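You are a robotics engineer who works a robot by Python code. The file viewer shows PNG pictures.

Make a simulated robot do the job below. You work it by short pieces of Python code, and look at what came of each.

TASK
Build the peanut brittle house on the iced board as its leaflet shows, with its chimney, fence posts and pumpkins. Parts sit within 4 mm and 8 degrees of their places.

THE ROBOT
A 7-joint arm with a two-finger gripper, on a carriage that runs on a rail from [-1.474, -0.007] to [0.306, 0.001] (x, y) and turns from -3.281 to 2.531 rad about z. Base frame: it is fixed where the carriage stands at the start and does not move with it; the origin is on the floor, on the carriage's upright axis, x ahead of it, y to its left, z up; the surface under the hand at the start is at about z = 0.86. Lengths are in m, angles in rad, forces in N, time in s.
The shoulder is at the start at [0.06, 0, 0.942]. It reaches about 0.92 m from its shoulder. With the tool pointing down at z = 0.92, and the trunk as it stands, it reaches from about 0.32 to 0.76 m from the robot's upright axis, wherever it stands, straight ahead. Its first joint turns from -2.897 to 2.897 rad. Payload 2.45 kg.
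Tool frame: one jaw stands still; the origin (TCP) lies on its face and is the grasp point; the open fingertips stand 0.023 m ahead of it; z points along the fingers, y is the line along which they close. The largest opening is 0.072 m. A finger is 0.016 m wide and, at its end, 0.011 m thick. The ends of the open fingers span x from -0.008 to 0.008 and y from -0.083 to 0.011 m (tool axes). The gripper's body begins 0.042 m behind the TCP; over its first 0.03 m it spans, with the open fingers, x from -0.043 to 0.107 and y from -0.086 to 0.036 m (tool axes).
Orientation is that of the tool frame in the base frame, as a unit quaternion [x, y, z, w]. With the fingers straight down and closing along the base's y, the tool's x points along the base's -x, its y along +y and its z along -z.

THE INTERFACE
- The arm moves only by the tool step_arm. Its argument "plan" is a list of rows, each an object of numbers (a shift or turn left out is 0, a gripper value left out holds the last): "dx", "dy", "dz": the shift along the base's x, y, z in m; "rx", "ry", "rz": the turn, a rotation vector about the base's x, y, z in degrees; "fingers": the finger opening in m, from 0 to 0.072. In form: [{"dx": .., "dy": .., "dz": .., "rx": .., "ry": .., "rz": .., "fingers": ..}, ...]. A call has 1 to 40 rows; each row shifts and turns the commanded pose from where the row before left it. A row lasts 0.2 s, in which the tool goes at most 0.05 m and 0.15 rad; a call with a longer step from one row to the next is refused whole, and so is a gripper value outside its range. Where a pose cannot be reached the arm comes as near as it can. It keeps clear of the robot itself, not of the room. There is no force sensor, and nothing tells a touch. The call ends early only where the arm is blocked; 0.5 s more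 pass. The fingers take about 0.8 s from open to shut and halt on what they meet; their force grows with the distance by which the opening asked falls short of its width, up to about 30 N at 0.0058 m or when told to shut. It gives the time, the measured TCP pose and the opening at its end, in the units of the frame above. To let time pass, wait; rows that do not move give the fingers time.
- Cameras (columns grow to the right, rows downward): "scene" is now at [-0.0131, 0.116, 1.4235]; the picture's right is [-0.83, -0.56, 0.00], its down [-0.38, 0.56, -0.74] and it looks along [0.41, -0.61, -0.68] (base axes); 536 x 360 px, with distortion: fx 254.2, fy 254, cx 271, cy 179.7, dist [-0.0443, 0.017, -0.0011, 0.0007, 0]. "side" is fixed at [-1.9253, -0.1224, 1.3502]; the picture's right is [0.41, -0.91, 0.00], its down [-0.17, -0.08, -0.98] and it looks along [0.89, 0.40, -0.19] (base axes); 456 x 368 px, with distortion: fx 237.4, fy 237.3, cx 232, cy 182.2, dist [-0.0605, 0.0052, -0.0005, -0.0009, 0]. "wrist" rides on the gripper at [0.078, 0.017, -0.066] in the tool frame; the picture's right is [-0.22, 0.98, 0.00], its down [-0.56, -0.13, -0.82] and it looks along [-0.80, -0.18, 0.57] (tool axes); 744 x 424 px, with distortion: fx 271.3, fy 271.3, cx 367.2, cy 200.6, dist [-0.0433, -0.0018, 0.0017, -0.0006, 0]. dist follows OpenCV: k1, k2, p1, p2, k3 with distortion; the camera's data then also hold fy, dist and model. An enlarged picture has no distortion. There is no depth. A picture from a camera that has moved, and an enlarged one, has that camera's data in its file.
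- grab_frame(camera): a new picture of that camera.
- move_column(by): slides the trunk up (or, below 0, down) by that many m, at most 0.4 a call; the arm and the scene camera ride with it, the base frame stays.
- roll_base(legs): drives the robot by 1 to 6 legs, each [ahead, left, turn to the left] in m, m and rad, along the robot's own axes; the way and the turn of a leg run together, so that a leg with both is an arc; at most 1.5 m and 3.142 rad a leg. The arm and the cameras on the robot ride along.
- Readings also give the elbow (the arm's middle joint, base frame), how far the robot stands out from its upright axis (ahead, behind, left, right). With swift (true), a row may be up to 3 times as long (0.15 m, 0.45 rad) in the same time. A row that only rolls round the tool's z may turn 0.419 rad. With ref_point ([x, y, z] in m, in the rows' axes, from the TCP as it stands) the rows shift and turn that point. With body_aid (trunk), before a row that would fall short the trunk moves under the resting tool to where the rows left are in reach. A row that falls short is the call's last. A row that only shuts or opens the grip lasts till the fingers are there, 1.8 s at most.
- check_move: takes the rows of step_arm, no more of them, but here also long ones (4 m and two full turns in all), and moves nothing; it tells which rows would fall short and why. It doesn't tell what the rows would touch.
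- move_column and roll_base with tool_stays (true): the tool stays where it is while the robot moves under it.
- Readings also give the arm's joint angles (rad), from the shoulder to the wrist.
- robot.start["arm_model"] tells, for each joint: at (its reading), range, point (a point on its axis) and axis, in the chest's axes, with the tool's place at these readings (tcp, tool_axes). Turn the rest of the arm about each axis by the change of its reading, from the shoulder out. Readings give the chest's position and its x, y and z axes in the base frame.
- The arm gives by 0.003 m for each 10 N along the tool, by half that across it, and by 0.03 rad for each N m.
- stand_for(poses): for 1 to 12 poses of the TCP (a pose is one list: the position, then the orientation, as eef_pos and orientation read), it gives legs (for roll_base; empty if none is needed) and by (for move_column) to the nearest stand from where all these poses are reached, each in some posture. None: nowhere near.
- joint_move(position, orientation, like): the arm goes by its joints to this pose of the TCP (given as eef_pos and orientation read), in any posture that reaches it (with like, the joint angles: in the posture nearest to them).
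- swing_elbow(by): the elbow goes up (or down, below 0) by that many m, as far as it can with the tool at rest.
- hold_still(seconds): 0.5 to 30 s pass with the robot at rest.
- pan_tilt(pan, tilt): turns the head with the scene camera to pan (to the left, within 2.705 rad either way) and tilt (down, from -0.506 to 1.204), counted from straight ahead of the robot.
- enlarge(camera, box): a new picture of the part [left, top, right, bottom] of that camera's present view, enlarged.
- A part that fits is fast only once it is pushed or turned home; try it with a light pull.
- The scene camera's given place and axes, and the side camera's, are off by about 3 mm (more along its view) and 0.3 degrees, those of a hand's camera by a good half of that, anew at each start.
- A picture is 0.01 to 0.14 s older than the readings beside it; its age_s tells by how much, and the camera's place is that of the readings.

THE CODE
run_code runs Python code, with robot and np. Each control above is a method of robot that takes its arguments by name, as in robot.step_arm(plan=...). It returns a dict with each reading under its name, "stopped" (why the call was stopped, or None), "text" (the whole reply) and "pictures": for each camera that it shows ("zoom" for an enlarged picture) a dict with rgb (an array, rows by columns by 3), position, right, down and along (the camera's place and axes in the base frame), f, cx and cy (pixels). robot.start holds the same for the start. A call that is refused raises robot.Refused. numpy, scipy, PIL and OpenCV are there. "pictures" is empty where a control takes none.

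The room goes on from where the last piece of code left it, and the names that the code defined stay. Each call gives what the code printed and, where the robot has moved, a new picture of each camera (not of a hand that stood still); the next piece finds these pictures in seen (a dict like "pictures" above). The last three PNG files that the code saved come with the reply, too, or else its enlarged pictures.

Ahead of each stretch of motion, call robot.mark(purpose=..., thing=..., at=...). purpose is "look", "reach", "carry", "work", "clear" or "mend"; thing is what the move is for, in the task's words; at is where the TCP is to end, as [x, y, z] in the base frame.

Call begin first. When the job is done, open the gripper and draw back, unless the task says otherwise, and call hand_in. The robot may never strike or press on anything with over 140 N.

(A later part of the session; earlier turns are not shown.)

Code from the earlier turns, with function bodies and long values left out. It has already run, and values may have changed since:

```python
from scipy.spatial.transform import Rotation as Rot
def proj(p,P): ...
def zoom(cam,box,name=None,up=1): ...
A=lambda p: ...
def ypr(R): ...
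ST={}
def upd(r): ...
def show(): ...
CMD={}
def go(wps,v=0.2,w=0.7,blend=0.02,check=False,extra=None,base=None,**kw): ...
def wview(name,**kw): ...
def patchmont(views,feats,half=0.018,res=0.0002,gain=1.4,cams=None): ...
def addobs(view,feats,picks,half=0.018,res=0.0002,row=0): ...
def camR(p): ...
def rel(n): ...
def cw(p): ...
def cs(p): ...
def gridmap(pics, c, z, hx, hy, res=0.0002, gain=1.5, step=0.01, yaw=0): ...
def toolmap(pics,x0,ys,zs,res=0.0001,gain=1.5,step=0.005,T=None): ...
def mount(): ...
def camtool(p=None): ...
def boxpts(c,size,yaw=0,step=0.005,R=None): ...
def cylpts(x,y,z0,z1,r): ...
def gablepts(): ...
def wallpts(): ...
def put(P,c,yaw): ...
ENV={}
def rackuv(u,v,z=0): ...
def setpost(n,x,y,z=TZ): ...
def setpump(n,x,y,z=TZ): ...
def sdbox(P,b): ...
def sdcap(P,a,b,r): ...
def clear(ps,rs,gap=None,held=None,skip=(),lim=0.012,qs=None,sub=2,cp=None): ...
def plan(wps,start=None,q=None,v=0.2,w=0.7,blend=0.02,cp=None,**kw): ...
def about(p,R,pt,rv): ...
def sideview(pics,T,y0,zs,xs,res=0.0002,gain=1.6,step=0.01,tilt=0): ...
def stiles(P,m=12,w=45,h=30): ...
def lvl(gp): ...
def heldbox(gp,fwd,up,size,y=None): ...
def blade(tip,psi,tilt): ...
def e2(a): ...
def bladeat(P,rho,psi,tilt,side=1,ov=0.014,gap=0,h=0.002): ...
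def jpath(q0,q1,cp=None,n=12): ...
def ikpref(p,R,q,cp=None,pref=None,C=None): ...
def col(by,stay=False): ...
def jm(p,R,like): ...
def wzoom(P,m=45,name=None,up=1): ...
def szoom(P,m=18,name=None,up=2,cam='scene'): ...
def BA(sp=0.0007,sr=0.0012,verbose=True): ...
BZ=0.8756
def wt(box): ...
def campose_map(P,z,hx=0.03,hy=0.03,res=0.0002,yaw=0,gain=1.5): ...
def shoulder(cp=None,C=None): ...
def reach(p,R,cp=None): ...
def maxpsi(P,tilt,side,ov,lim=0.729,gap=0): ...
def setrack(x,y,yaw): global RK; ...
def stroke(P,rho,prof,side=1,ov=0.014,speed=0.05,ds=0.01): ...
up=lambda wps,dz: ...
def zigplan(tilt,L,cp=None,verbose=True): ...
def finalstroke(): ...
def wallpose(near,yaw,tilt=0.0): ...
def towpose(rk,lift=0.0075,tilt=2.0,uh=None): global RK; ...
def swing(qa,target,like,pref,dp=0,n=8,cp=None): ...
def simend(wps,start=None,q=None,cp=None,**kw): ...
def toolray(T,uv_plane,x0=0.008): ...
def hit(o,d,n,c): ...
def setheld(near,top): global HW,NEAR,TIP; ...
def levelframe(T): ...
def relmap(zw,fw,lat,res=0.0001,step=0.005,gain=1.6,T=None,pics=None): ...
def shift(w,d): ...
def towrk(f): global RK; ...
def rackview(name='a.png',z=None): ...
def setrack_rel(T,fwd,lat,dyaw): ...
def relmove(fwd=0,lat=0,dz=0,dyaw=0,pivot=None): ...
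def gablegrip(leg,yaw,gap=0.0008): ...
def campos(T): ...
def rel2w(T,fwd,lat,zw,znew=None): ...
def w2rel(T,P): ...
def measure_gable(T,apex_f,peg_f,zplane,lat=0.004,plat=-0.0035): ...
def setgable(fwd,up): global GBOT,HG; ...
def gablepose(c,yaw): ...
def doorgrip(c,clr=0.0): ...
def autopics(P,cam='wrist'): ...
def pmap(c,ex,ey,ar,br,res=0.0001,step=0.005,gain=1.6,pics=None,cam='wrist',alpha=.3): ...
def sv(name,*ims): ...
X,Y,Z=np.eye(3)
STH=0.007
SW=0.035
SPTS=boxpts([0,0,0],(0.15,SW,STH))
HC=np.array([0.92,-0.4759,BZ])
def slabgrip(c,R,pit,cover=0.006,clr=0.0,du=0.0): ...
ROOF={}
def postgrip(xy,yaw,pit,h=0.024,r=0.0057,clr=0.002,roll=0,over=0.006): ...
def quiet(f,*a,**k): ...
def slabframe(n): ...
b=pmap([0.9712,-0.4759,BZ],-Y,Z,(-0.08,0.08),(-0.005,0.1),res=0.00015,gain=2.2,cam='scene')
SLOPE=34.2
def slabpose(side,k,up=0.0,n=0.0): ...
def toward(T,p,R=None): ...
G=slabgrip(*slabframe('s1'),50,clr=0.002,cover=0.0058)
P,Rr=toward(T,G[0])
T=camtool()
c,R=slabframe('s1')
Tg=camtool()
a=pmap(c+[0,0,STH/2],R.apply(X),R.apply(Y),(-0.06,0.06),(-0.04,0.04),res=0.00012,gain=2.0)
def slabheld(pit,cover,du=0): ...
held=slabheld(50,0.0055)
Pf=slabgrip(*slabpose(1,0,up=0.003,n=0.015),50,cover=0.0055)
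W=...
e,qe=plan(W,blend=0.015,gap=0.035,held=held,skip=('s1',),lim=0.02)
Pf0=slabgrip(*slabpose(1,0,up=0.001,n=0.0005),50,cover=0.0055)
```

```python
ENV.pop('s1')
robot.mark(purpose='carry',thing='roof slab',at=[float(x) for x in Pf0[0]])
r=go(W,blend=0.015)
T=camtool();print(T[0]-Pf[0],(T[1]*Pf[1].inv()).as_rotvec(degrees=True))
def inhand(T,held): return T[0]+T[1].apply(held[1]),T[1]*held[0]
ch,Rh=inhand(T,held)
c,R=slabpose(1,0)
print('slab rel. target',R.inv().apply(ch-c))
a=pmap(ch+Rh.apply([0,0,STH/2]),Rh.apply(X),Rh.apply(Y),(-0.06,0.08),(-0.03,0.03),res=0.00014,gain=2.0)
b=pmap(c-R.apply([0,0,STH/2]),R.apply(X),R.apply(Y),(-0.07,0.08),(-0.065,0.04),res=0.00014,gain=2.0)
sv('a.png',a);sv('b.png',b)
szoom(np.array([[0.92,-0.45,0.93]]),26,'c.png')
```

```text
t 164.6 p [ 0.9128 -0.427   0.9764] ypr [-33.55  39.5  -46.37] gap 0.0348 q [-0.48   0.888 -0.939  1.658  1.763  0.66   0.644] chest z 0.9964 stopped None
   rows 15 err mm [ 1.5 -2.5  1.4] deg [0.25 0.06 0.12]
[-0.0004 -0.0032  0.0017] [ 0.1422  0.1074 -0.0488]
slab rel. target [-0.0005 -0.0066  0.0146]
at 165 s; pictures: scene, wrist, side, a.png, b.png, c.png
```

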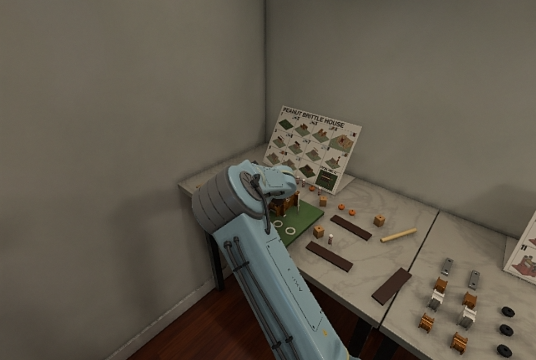

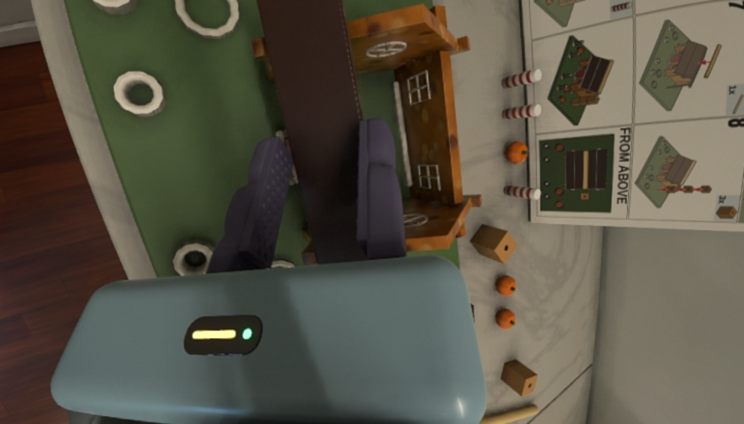

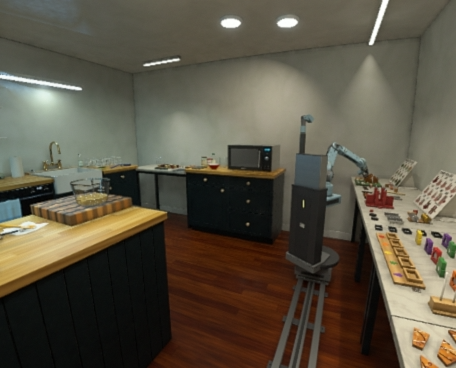

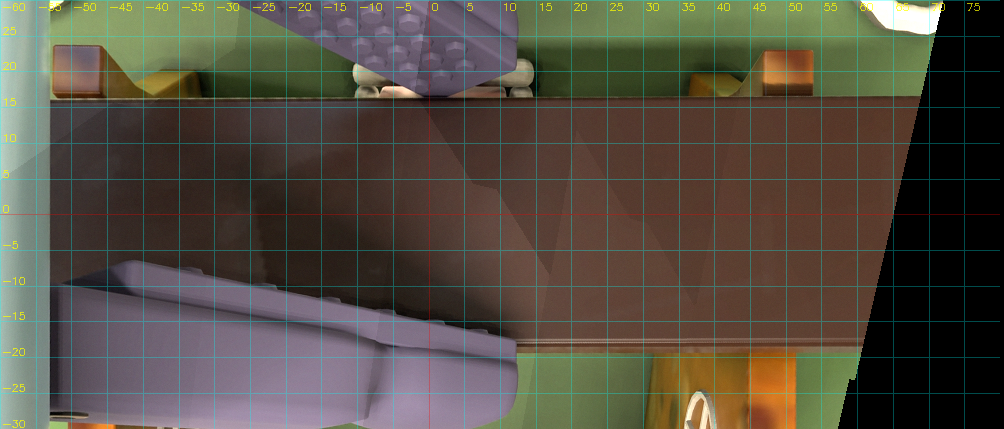

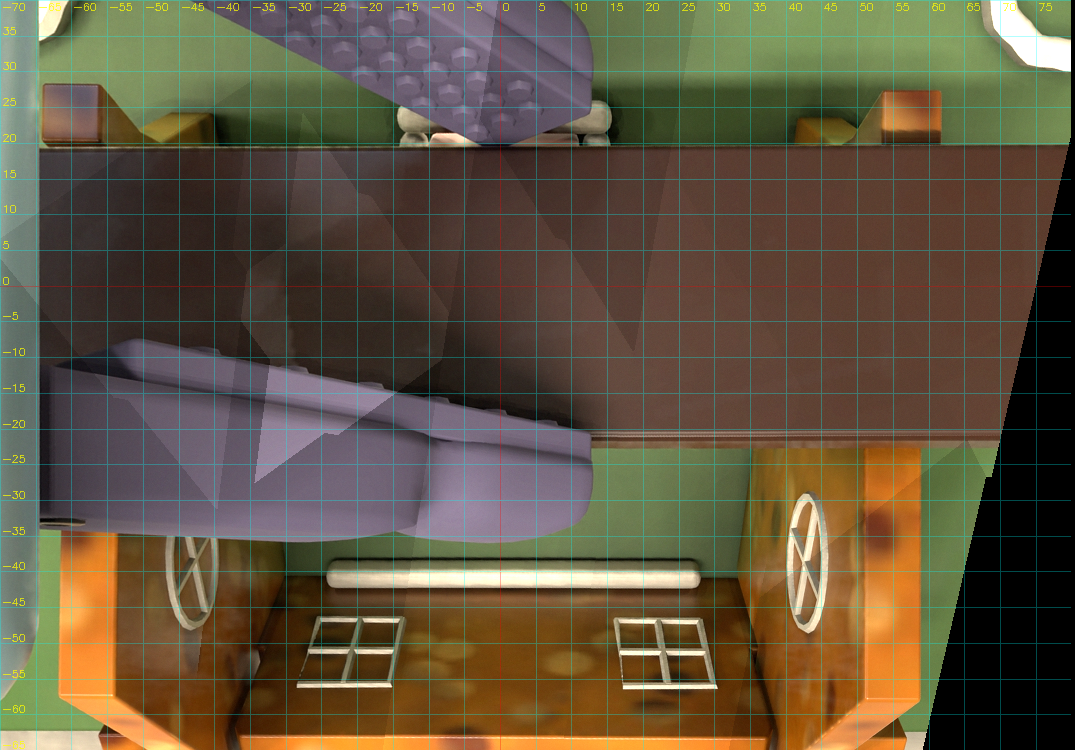

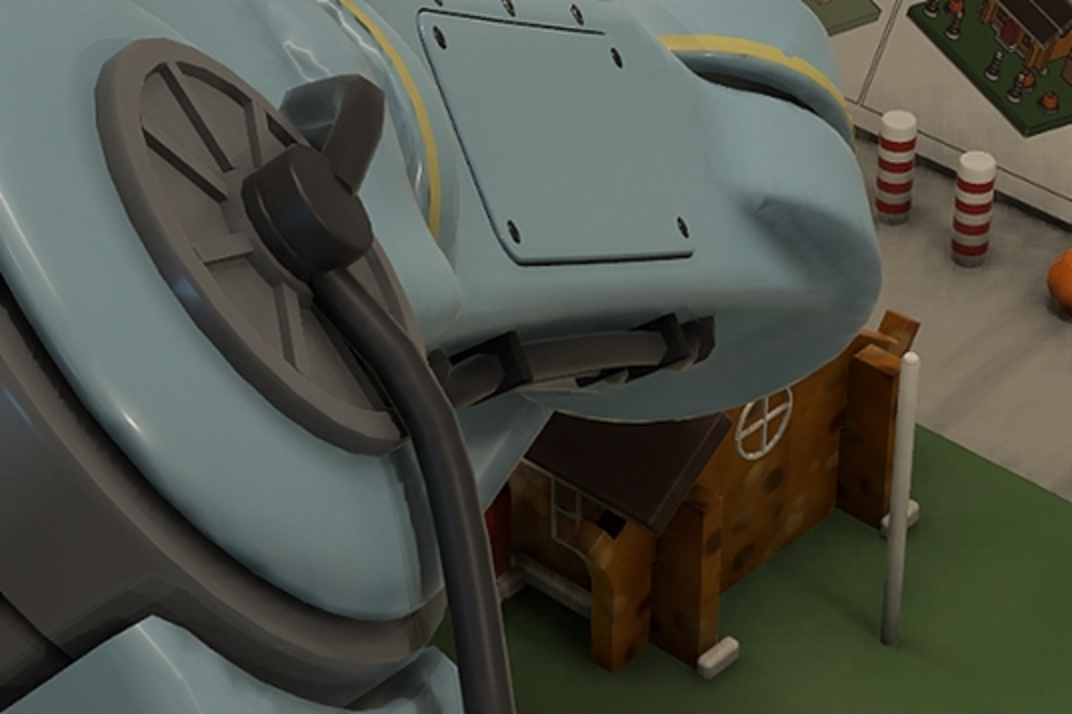

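```python
d=R.apply([-0.0009,0.0045,-0.0105])
pc=ch+(CMD['p']-T[0])
P,Rn=about(CMD['p'],CMD['R'],pc,[3.5,0,0])
r=go([(P+R.apply([-0.0007,0.003,-0.005]),Rn,None,0.05),(P+d,Rn,None,0.03)],blend=0.003)
T=camtool()
ch,Rh=inhand(T,held)
print('slab rel. target',R.inv().apply(ch-c))
a=pmap(c+R.apply([0,0,STH/2]),R.apply(X),R.apply(Y),(-0.07,0.08),(-0.065,0.04),res=0.00014,gain=2.0)
sv('a.png',a)
szoom(np.array([[0.87,-0.43,0.93]]),10,'c.png')
szoom(np.array([[0.87,-0.45,0.93]]),10,'b.png',cam='side')
```

```text
t 165.7 p [ 0.9111 -0.4302  0.968 ] ypr [-31.47  41.1  -42.82] gap 0.0348 q [-0.443  0.892 -0.908  1.639  1.702  0.691  0.702] chest z 0.9965 stopped None
   rows 3 err mm [ 0.7 -1.9  4.4] deg [-0.11 -0.05 -0.1 ]
slab rel. target [-0.0007 -0.0022  0.0075]
at 166 s; pictures: scene, wrist, side, a.png, c.png, b.png
```

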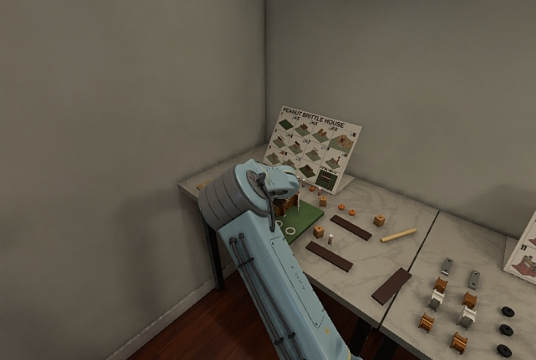

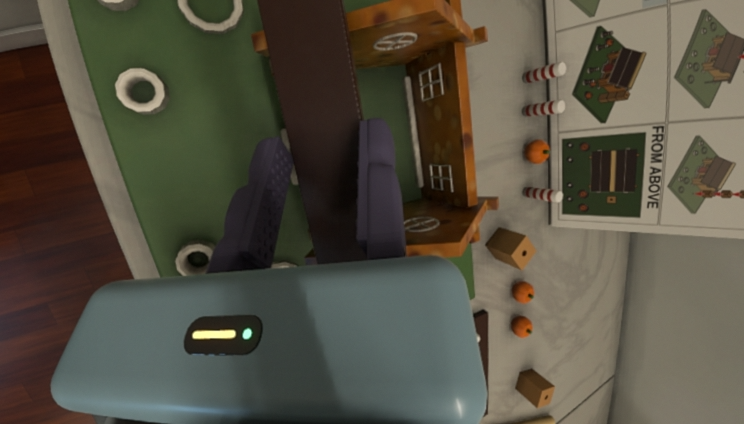

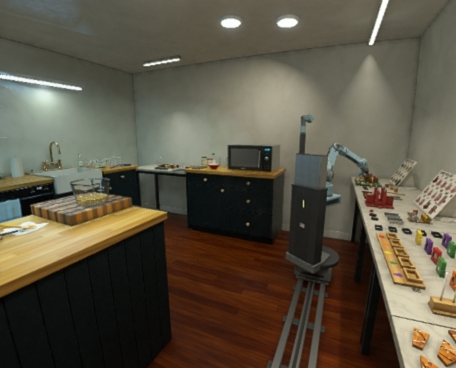

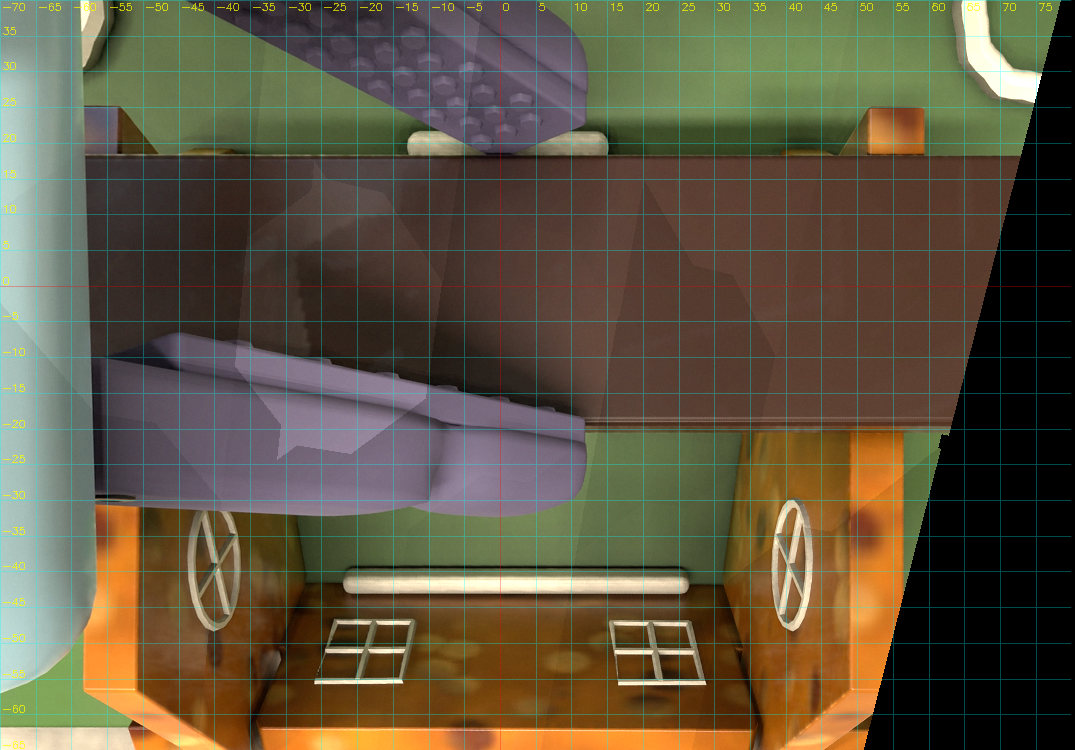

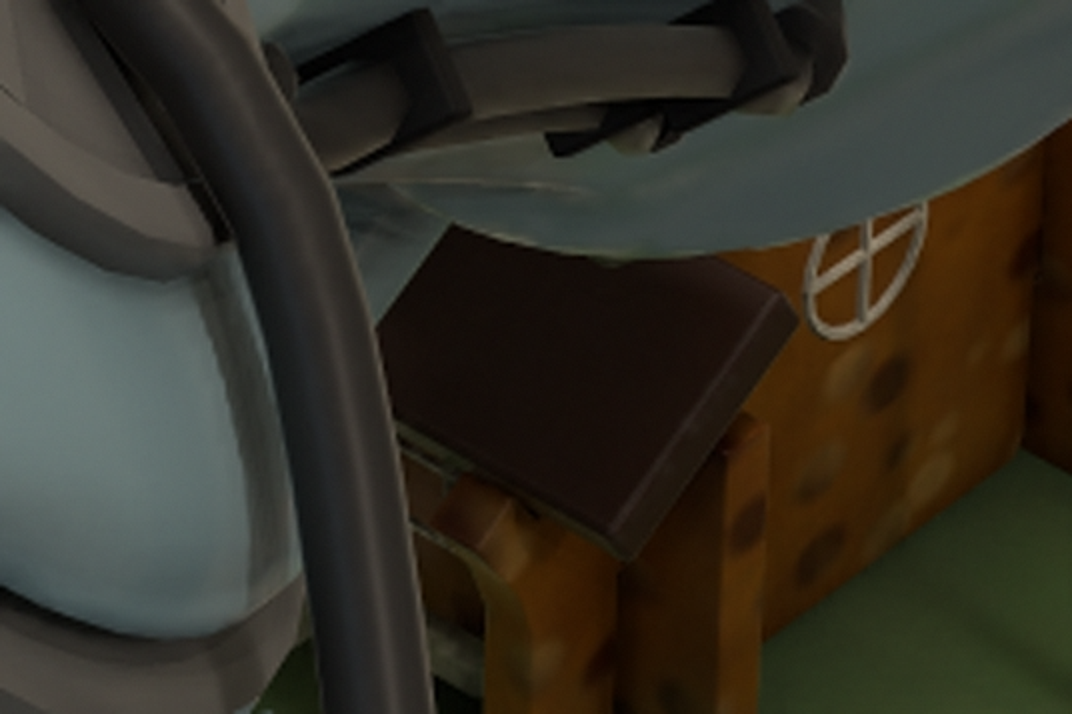

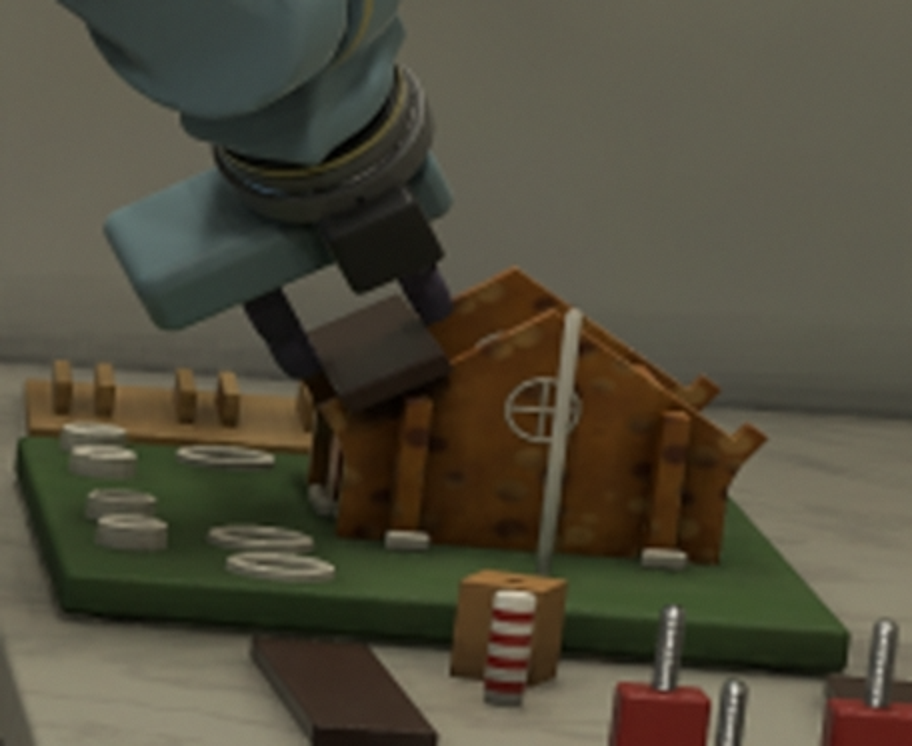

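```python
def sidepics(P):
    f=robot.grab_frame(camera='side')['pictures']['side'];uv=proj(f,P).mean(0)
    return [zoom('side',[int(uv[0]-12),int(uv[1]-10),int(uv[0]+13),int(uv[1]+10)],None,1)]
c0=c-R.apply([0,0,STH/2])
ims=[]
sp=sidepics(np.array([[0.86,-0.45,0.93]]))
for x in (0.8445,0.8607):
    cc=np.array([x,c0[1],c0[2]])
    ims.append(pmap(cc,-R.apply(Y),R.apply(Z),(-0.03,0.03),(-0.012,0.022),gain=3,cam='scene'))
sv('a.png',*ims);ims=[]
for x in (0.8445,0.8607):
    cc=np.array([x,c0[1],c0[2]])
    ims.append(pmap(cc,-R.apply(Y),R.apply(Z),(-0.03,0.06),(-0.02,0.025),gain=2.5,pics=sp,res=0.00015))
sv('b.png',*ims)
```

```text
at 166 s; pictures: a.png, b.png
```

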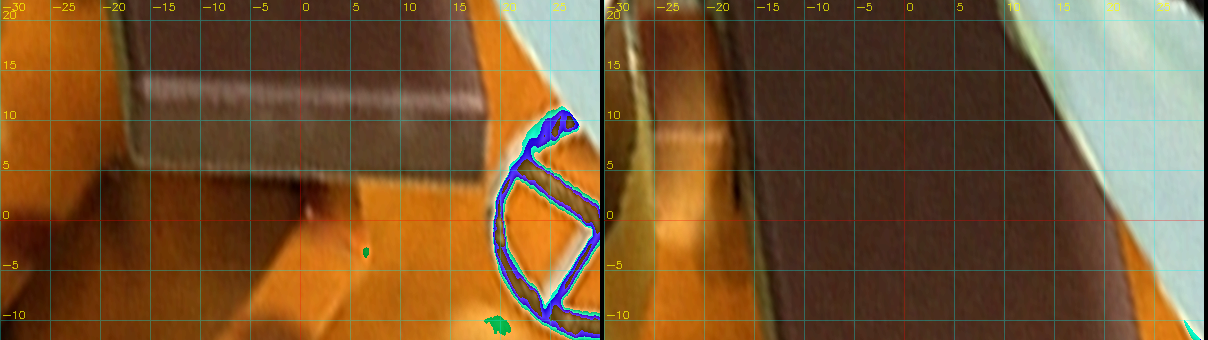

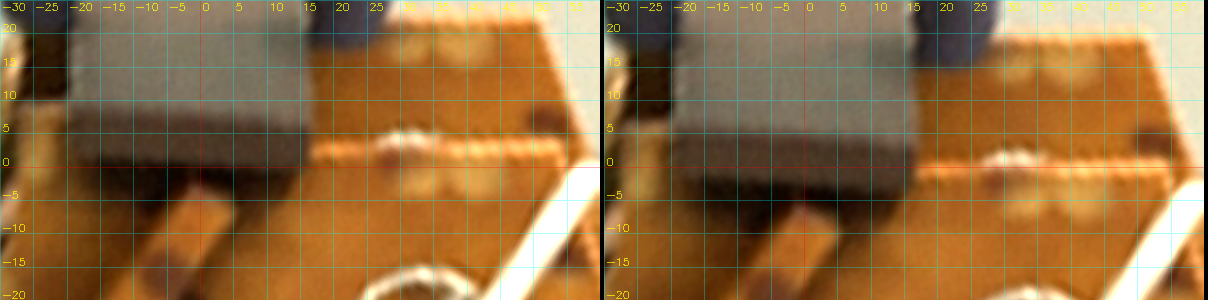

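```python
pc=ch+(CMD['p']-T[0])-R.apply([0,0,0.003])
P,Rn=about(CMD['p'],CMD['R'],pc,[-3.3,0,0])
r=go([(P+R.apply([0,0.0004,-0.0022]),Rn,None,0.02)],blend=0.002)
T=camtool()
ch,Rh=inhand(T,held)
print('slab rel. target',R.inv().apply(ch-c))
def roofcheck(side=1,k=0):
    c,R=slabpose(side,k);c0=c-R.apply([0,0,STH/2])
    sp=sidepics(np.array([[0.86,c[1],c[2]]]))
    a=pmap(c+R.apply([0,0,STH/2]),R.apply(X),R.apply(Y),(-0.07,0.08),(-0.04,0.04),res=0.00014,gain=2.0);sv('a.png',a)
    sv('b.png',*[pmap([x,c0[1],c0[2]],-R.apply(Y),R.apply(Z),(-0.04,0.04),(-0.02,0.025),gain=2.5,pics=sp,res=0.00015) for x in (0.8445,0.8607)])
roofcheck()
szoom(np.array([[0.87,-0.43,0.93]]),10,'c.png')
```

```text
t 166.7 p [ 0.9108 -0.4293  0.9673] ypr [-33.5   39.29 -46.08] gap 0.0348 q [-0.469  0.902 -0.93   1.665  1.801  0.672  0.606] chest z 0.9964 stopped None
   rows 3 err mm [ 0.4 -1.8  5.6] deg [ 0.12 -0.24 -0.01]
slab rel. target [-0.0027 -0.0018  0.0052]
at 167 s; pictures: scene, wrist, side, a.png, b.png, c.png
```

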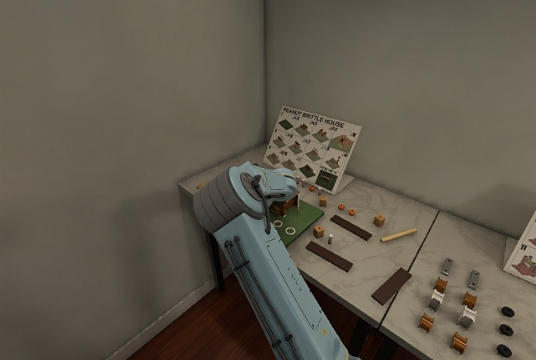

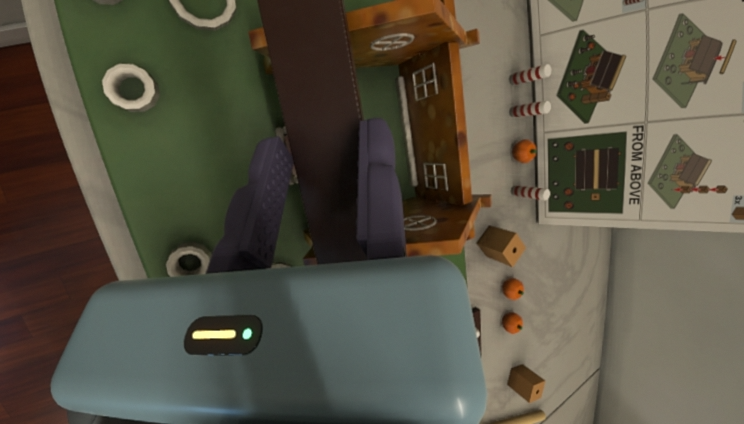

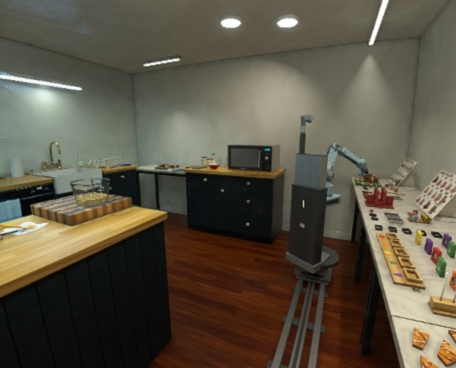

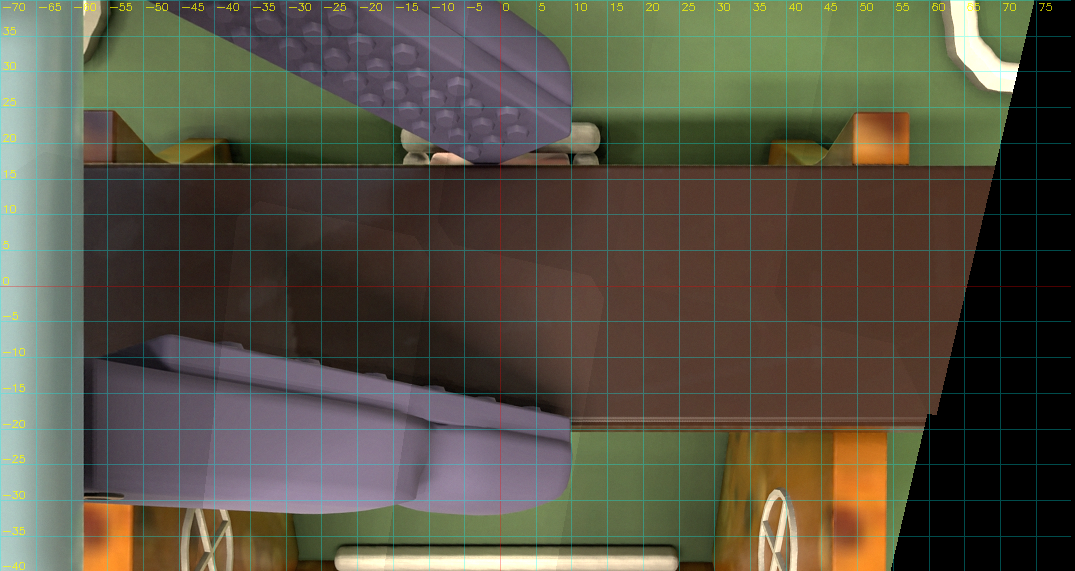

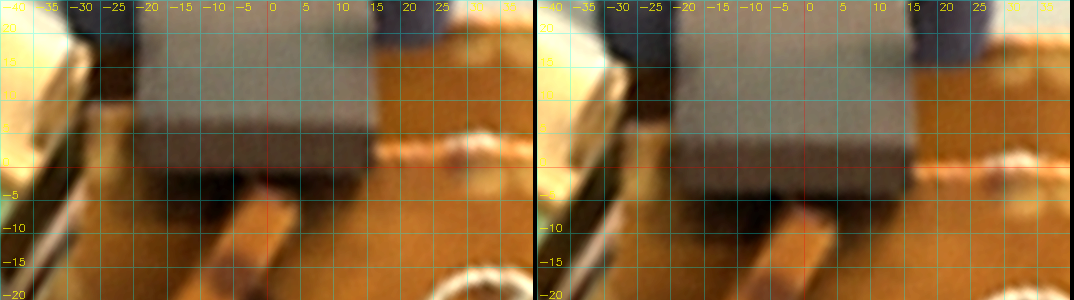

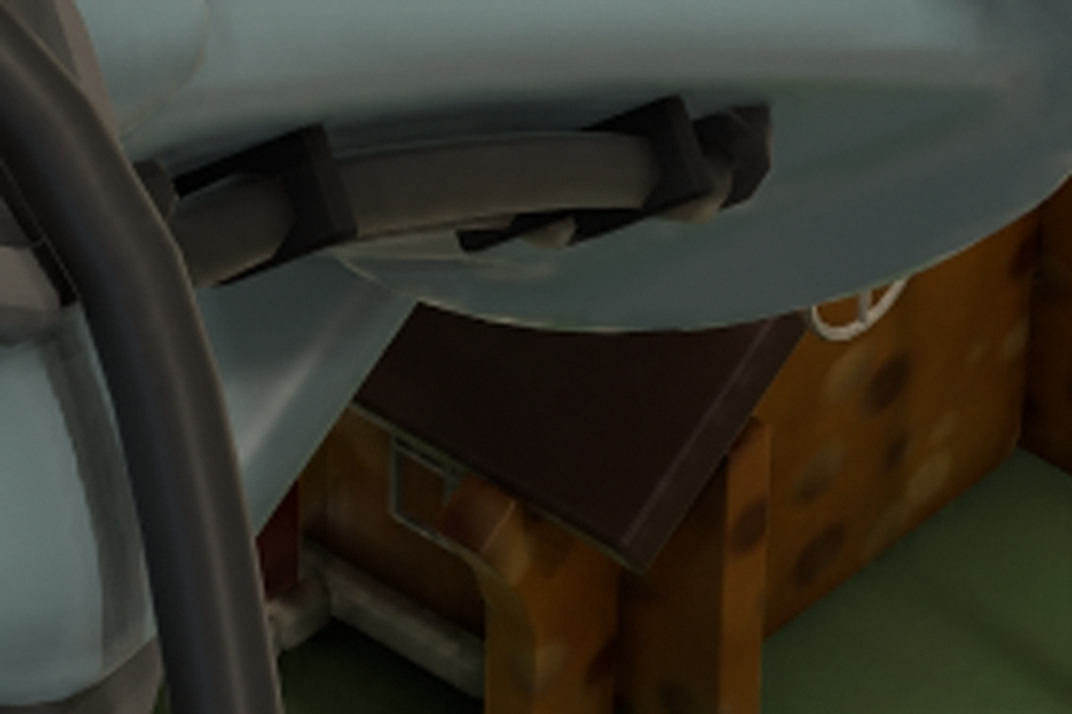

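```python
robot.mark(purpose='clear',thing='roof slab',at=[float(x) for x in CMD['p']+R.apply([0,0,0.03])])
upd(robot.step_arm(plan=[{'fingers':0.043}])); show(); print(ST['p']-CMD['p'])
roofcheck()
szoom(np.array([[0.87,-0.43,0.93]]),10,'c.png')
```

```text
t 167.2 p [ 0.9097 -0.4296  0.9664] ypr [-33.35  39.21 -46.06] gap 0.0428 q [-0.471  0.906 -0.932  1.669  1.813  0.674  0.593] chest z 0.9963 stopped None
[-0.0007 -0.0021  0.0047]
at 167 s; pictures: scene, wrist, side, a.png, b.png, c.png
```

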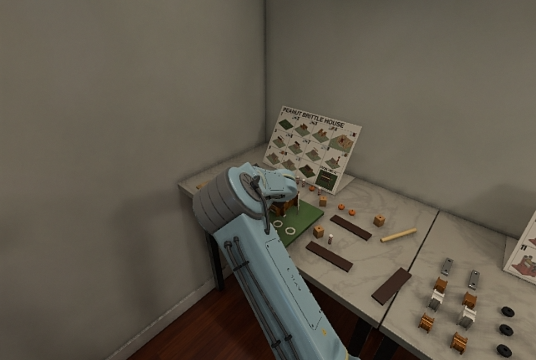

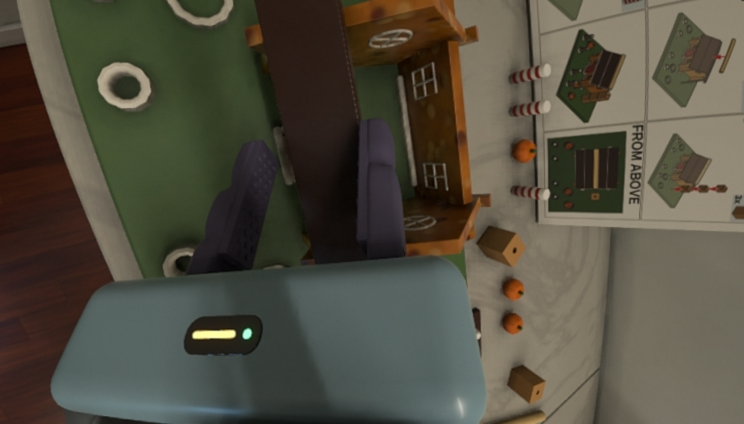

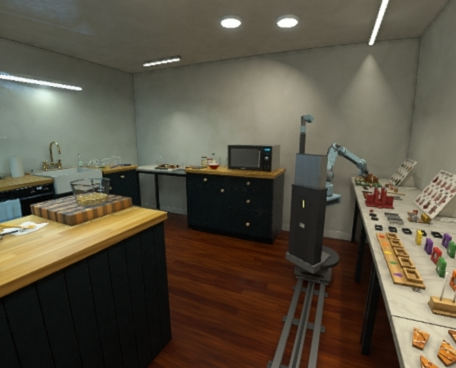

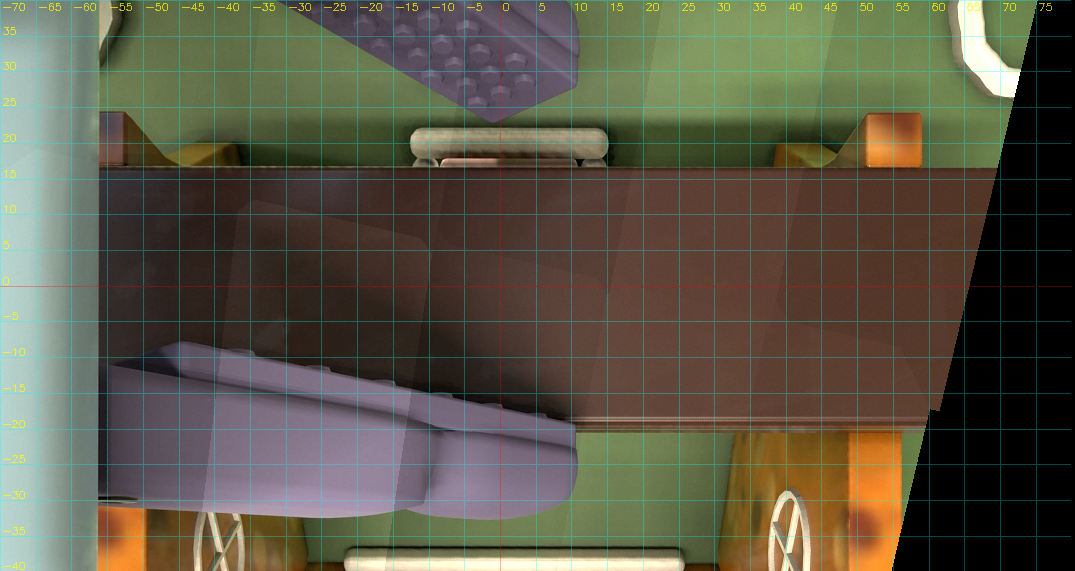

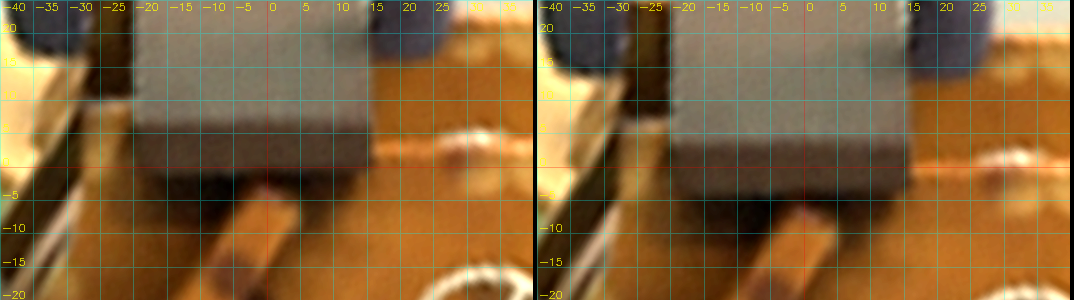

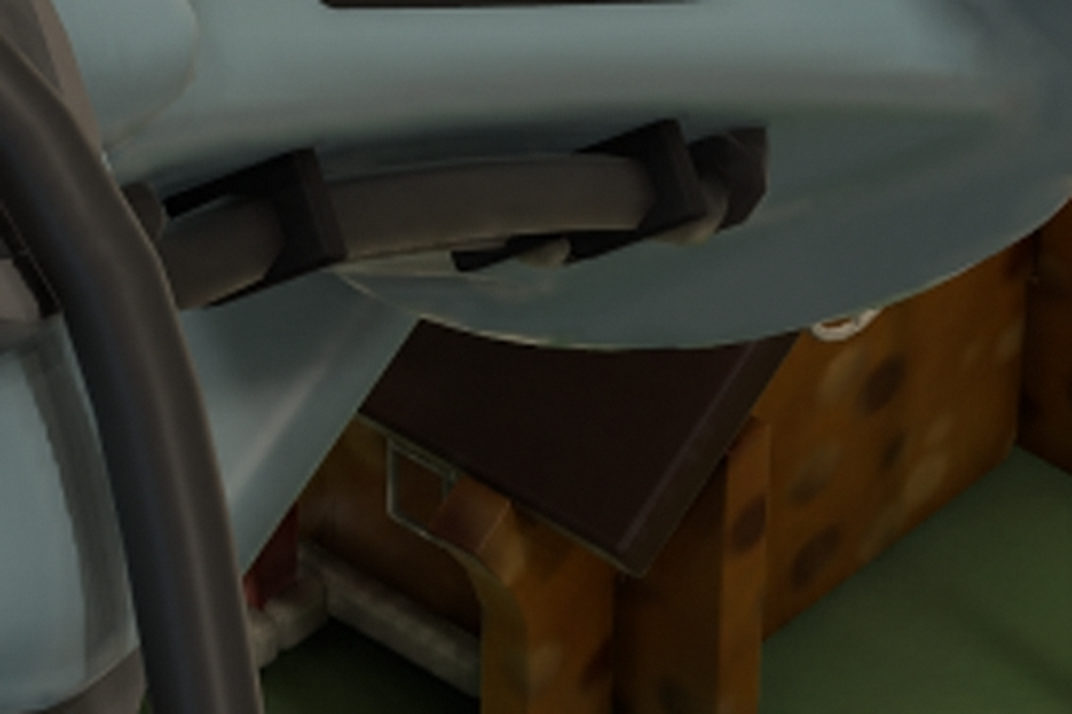

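```python
CMD['p']=ST['p']-[0.0003,-0.0005,0.001]
ENV['roof10']=ROOF['roof10']=slabpose(1,0)[1].apply(SPTS)+slabpose(1,0)[0]
G=slabgrip(*slabframe('s2'),42,clr=0.003,cover=0.0062);hov=(G[0]+[0,0,0.03],G[1])
P=CMD['p'].copy();c,R=slabpose(1,0)
W=[(P+R.apply([0,-0.002,0.012]),CMD['R'],None,0.08),(P+R.apply([-0.02,0,0.04]),CMD['R'],None),(hov[0]+[0.05,0.015,0.05],hov[1],0.047),hov+(None,0.12)]
e,qe=plan(W,blend=0.015,gap=0.045,lim=0.025)
plan([G+(None,0.05)],start=e,q=qe,gap=0.047,blend=0.005,lim=0.02)
robot.mark(purpose='reach',thing='roof slab',at=[float(x) for x in G[0]])
r=go(W,blend=0.015)
T=camtool();print(T[0]-hov[0],ypr(T[1]))
c,R=slabframe('s2')
a=pmap(c+[0,0,STH/2],R.apply(X),R.apply(Y),(-0.09,0.09),(-0.035,0.035),res=0.00015,gain=2.0)
sv('a.png',a)
szoom(np.array([[0.92,-0.476,0.91]]),30,'c.png')
```

```text
13 rows
   clearances mm: {'ffix/roof10': (np.float64(1.4), 0), 'fmov/roof10': (np.float64(8.6), 0), 'ffix/wallF': (np.float64(16.2), 0), 'ffix/pD': (np.float64(16.3), 12), 'fmov/door': (np.float64(16.9), 0), 'ffix/s2': (np.float64(24.0), 13), 'fmov/s2': (np.float64(24.8), 13)} | ik err 0.0 min q4 1.67 q6 0.66 q end [ 0.17  0.7  -0.71  2.16  1.2   1.44  0.13]
4 rows
   clearances mm: {'ffix/table': (np.float64(0.8), 4), 'fmov/table': (np.float64(0.8), 4), 'ffix/s2': (np.float64(3.0), 4), 'fmov/s2': (np.float64(9.0), 3), 'motor/s2': (np.float64(11.4), 4), 'ffix/pD': (np.float64(15.8), 2), 'motor/table': (np.float64(18.3), 4)} | ik err 0.0 min q4 2.16 q6 1.44 q end [ 0.19  0.77 -0.68  2.16  1.25  1.45  0.05]
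t 170.1 p [ 0.6205 -0.419   0.9093] ypr [ 2.18 42.05 -0.2 ] gap 0.0468 q [ 0.175  0.703 -0.707  2.162  1.208  1.436  0.117] chest z 0.9963 stopped None
   rows 13 err mm [-0.2  0.2 -1.5] deg [-0.15  0.05 -0.13]
[ 0.      0.0015 -0.0029] [ 2.3298 42.0811 -0.0986]
at 170 s; pictures: scene, wrist, side, a.png, c.png
```

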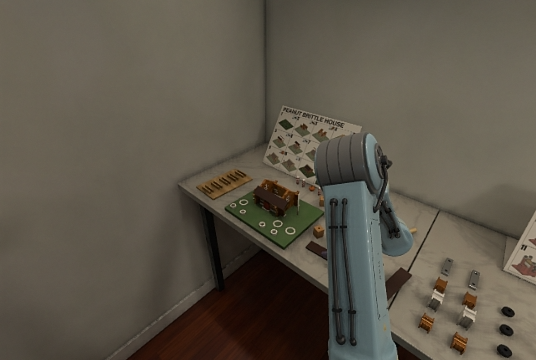

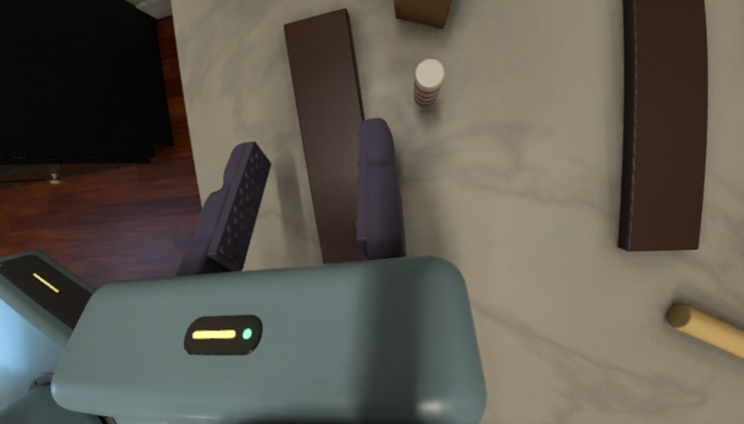

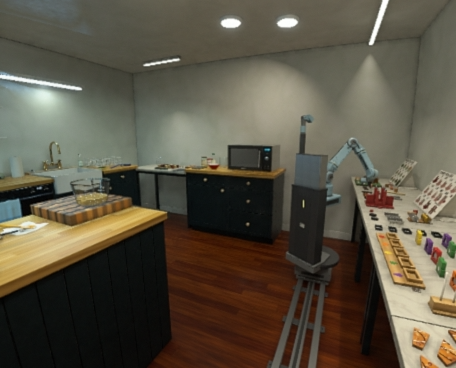

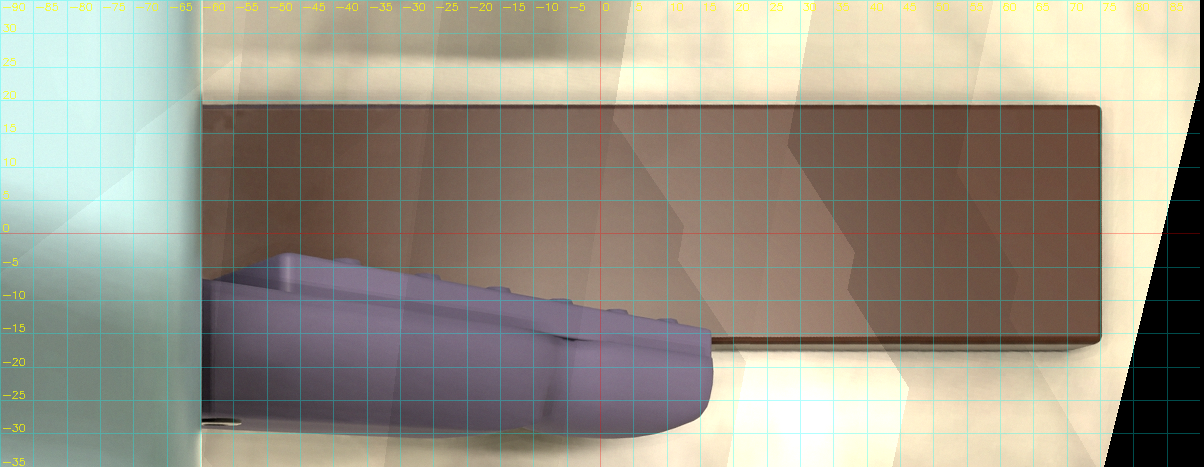

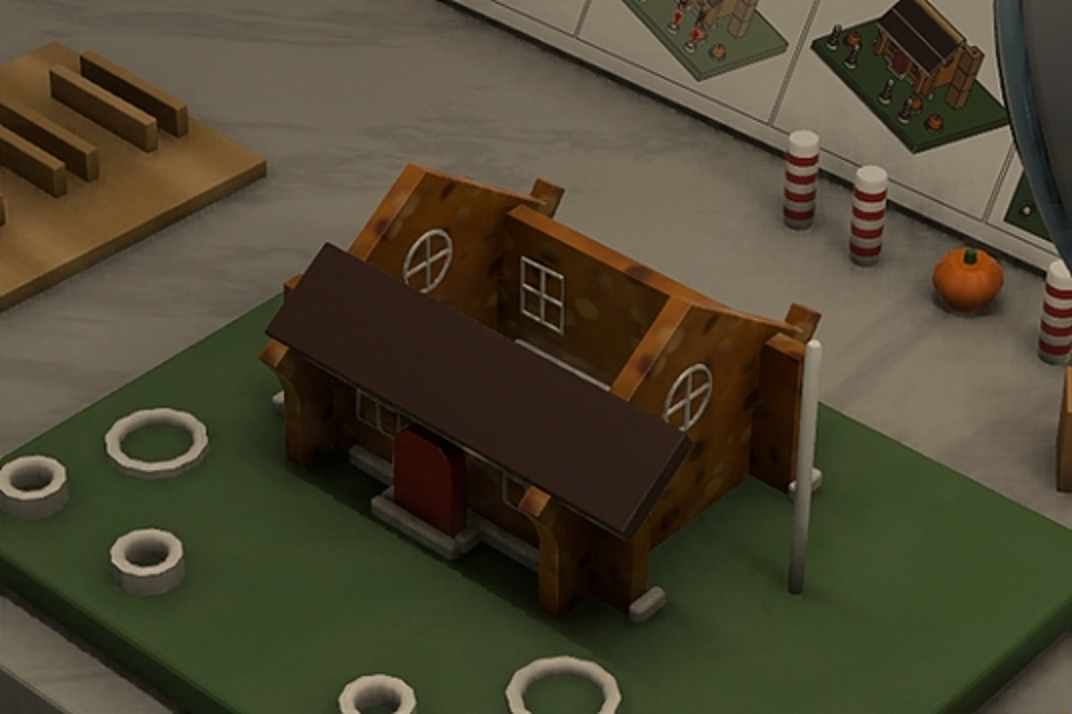

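```python
c2=c+R.apply([0.0004,0.002,-0.0006])
G=slabgrip(c2,R,42,clr=0.0012,cover=0.0062)
P,Rr=toward(T,G[0]);print(P-CMD['p'])
r=go([(P+[0,0,0.012],Rr,None,0.08),(P,Rr,None,0.04)],blend=0.005,extra=[{'fingers':0.0325}])
Tg=camtool();print(Tg[0]-G[0],ypr(Tg[1]))
def gripview(held,name='a.png',T=None,xr=(-0.06,0.065)):
    T=camtool() if T is None else T;ch,Rh=inhand(T,held)
    a=pmap(ch+Rh.apply([0,0,STH/2]),Rh.apply(X),Rh.apply(Y),xr,(-0.025,0.03),res=0.0001,gain=2.0,alpha=.2);sv(name,a);return T
held=slabheld(42,0.006)
gripview(held,T=Tg)
```

```text
[ 0.0002  0.0023 -0.0277]
t 172.0 p [ 0.6233 -0.4174  0.8811] ypr [ 2.46 41.95  0.07] gap 0.0351 q [ 0.195  0.764 -0.672  2.169  1.258  1.443  0.051] chest z 0.9983 stopped None
   rows 5 err mm [ 2.4 -0.5 -2. ] deg [ 0.06 -0.05 -0.04]
[-0.0005 -0.0009  0.0005] [ 2.3966 42.1156 -0.0152]
at 172 s; pictures: scene, wrist, side, a.png
```

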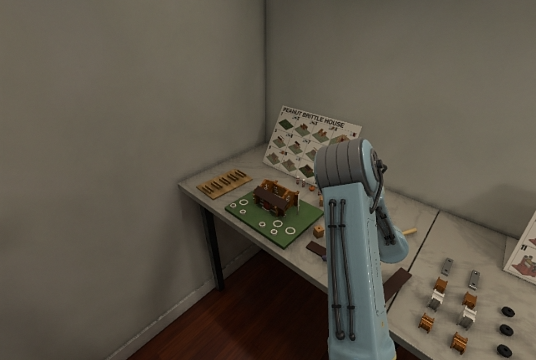

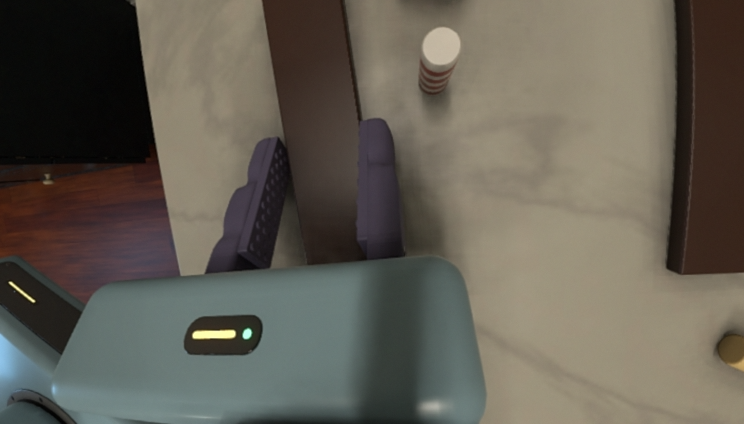

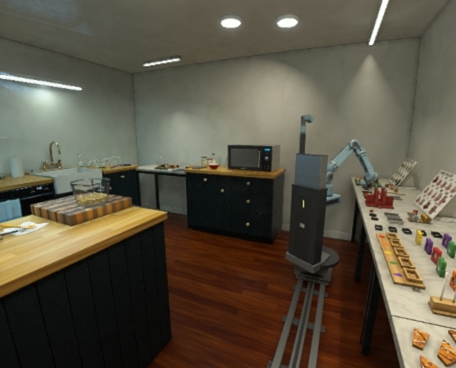

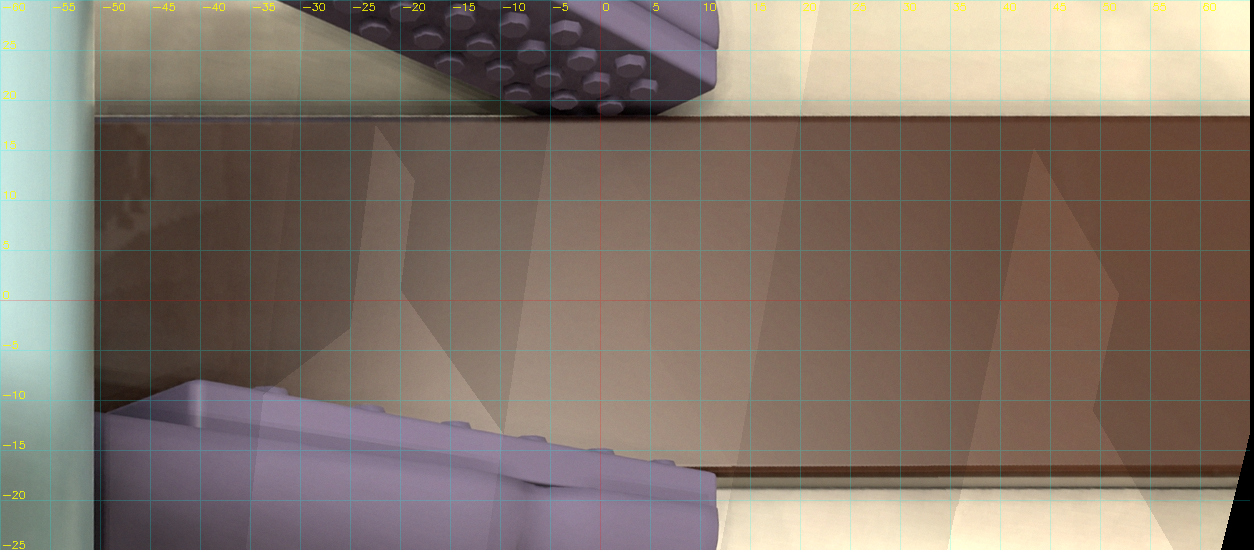

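```python
ENV.pop('s2')
Pb0=slabgrip(*slabpose(-1,0,up=0.001,n=0.0005),42,cover=0.006)
robot.mark(purpose='carry',thing='roof slab',at=[float(x) for x in Pb0[0]])
r=go([(CMD['p']+[0,0.002,0.012],CMD['R'],None,0.05)],blend=0.005)
gripview(held)
```

```text
t 172.8 p [ 0.621  -0.414   0.8949] ypr [ 2.32 41.95 -0.07] gap 0.0351 q [ 0.183  0.733 -0.684  2.176  1.241  1.436  0.075] chest z 0.9983 stopped None
   rows 2 err mm [ 0.1  0.9 -0.2] deg [-0.05 -0.05 -0.09]
at 173 s; pictures: scene, wrist, side, a.png
```

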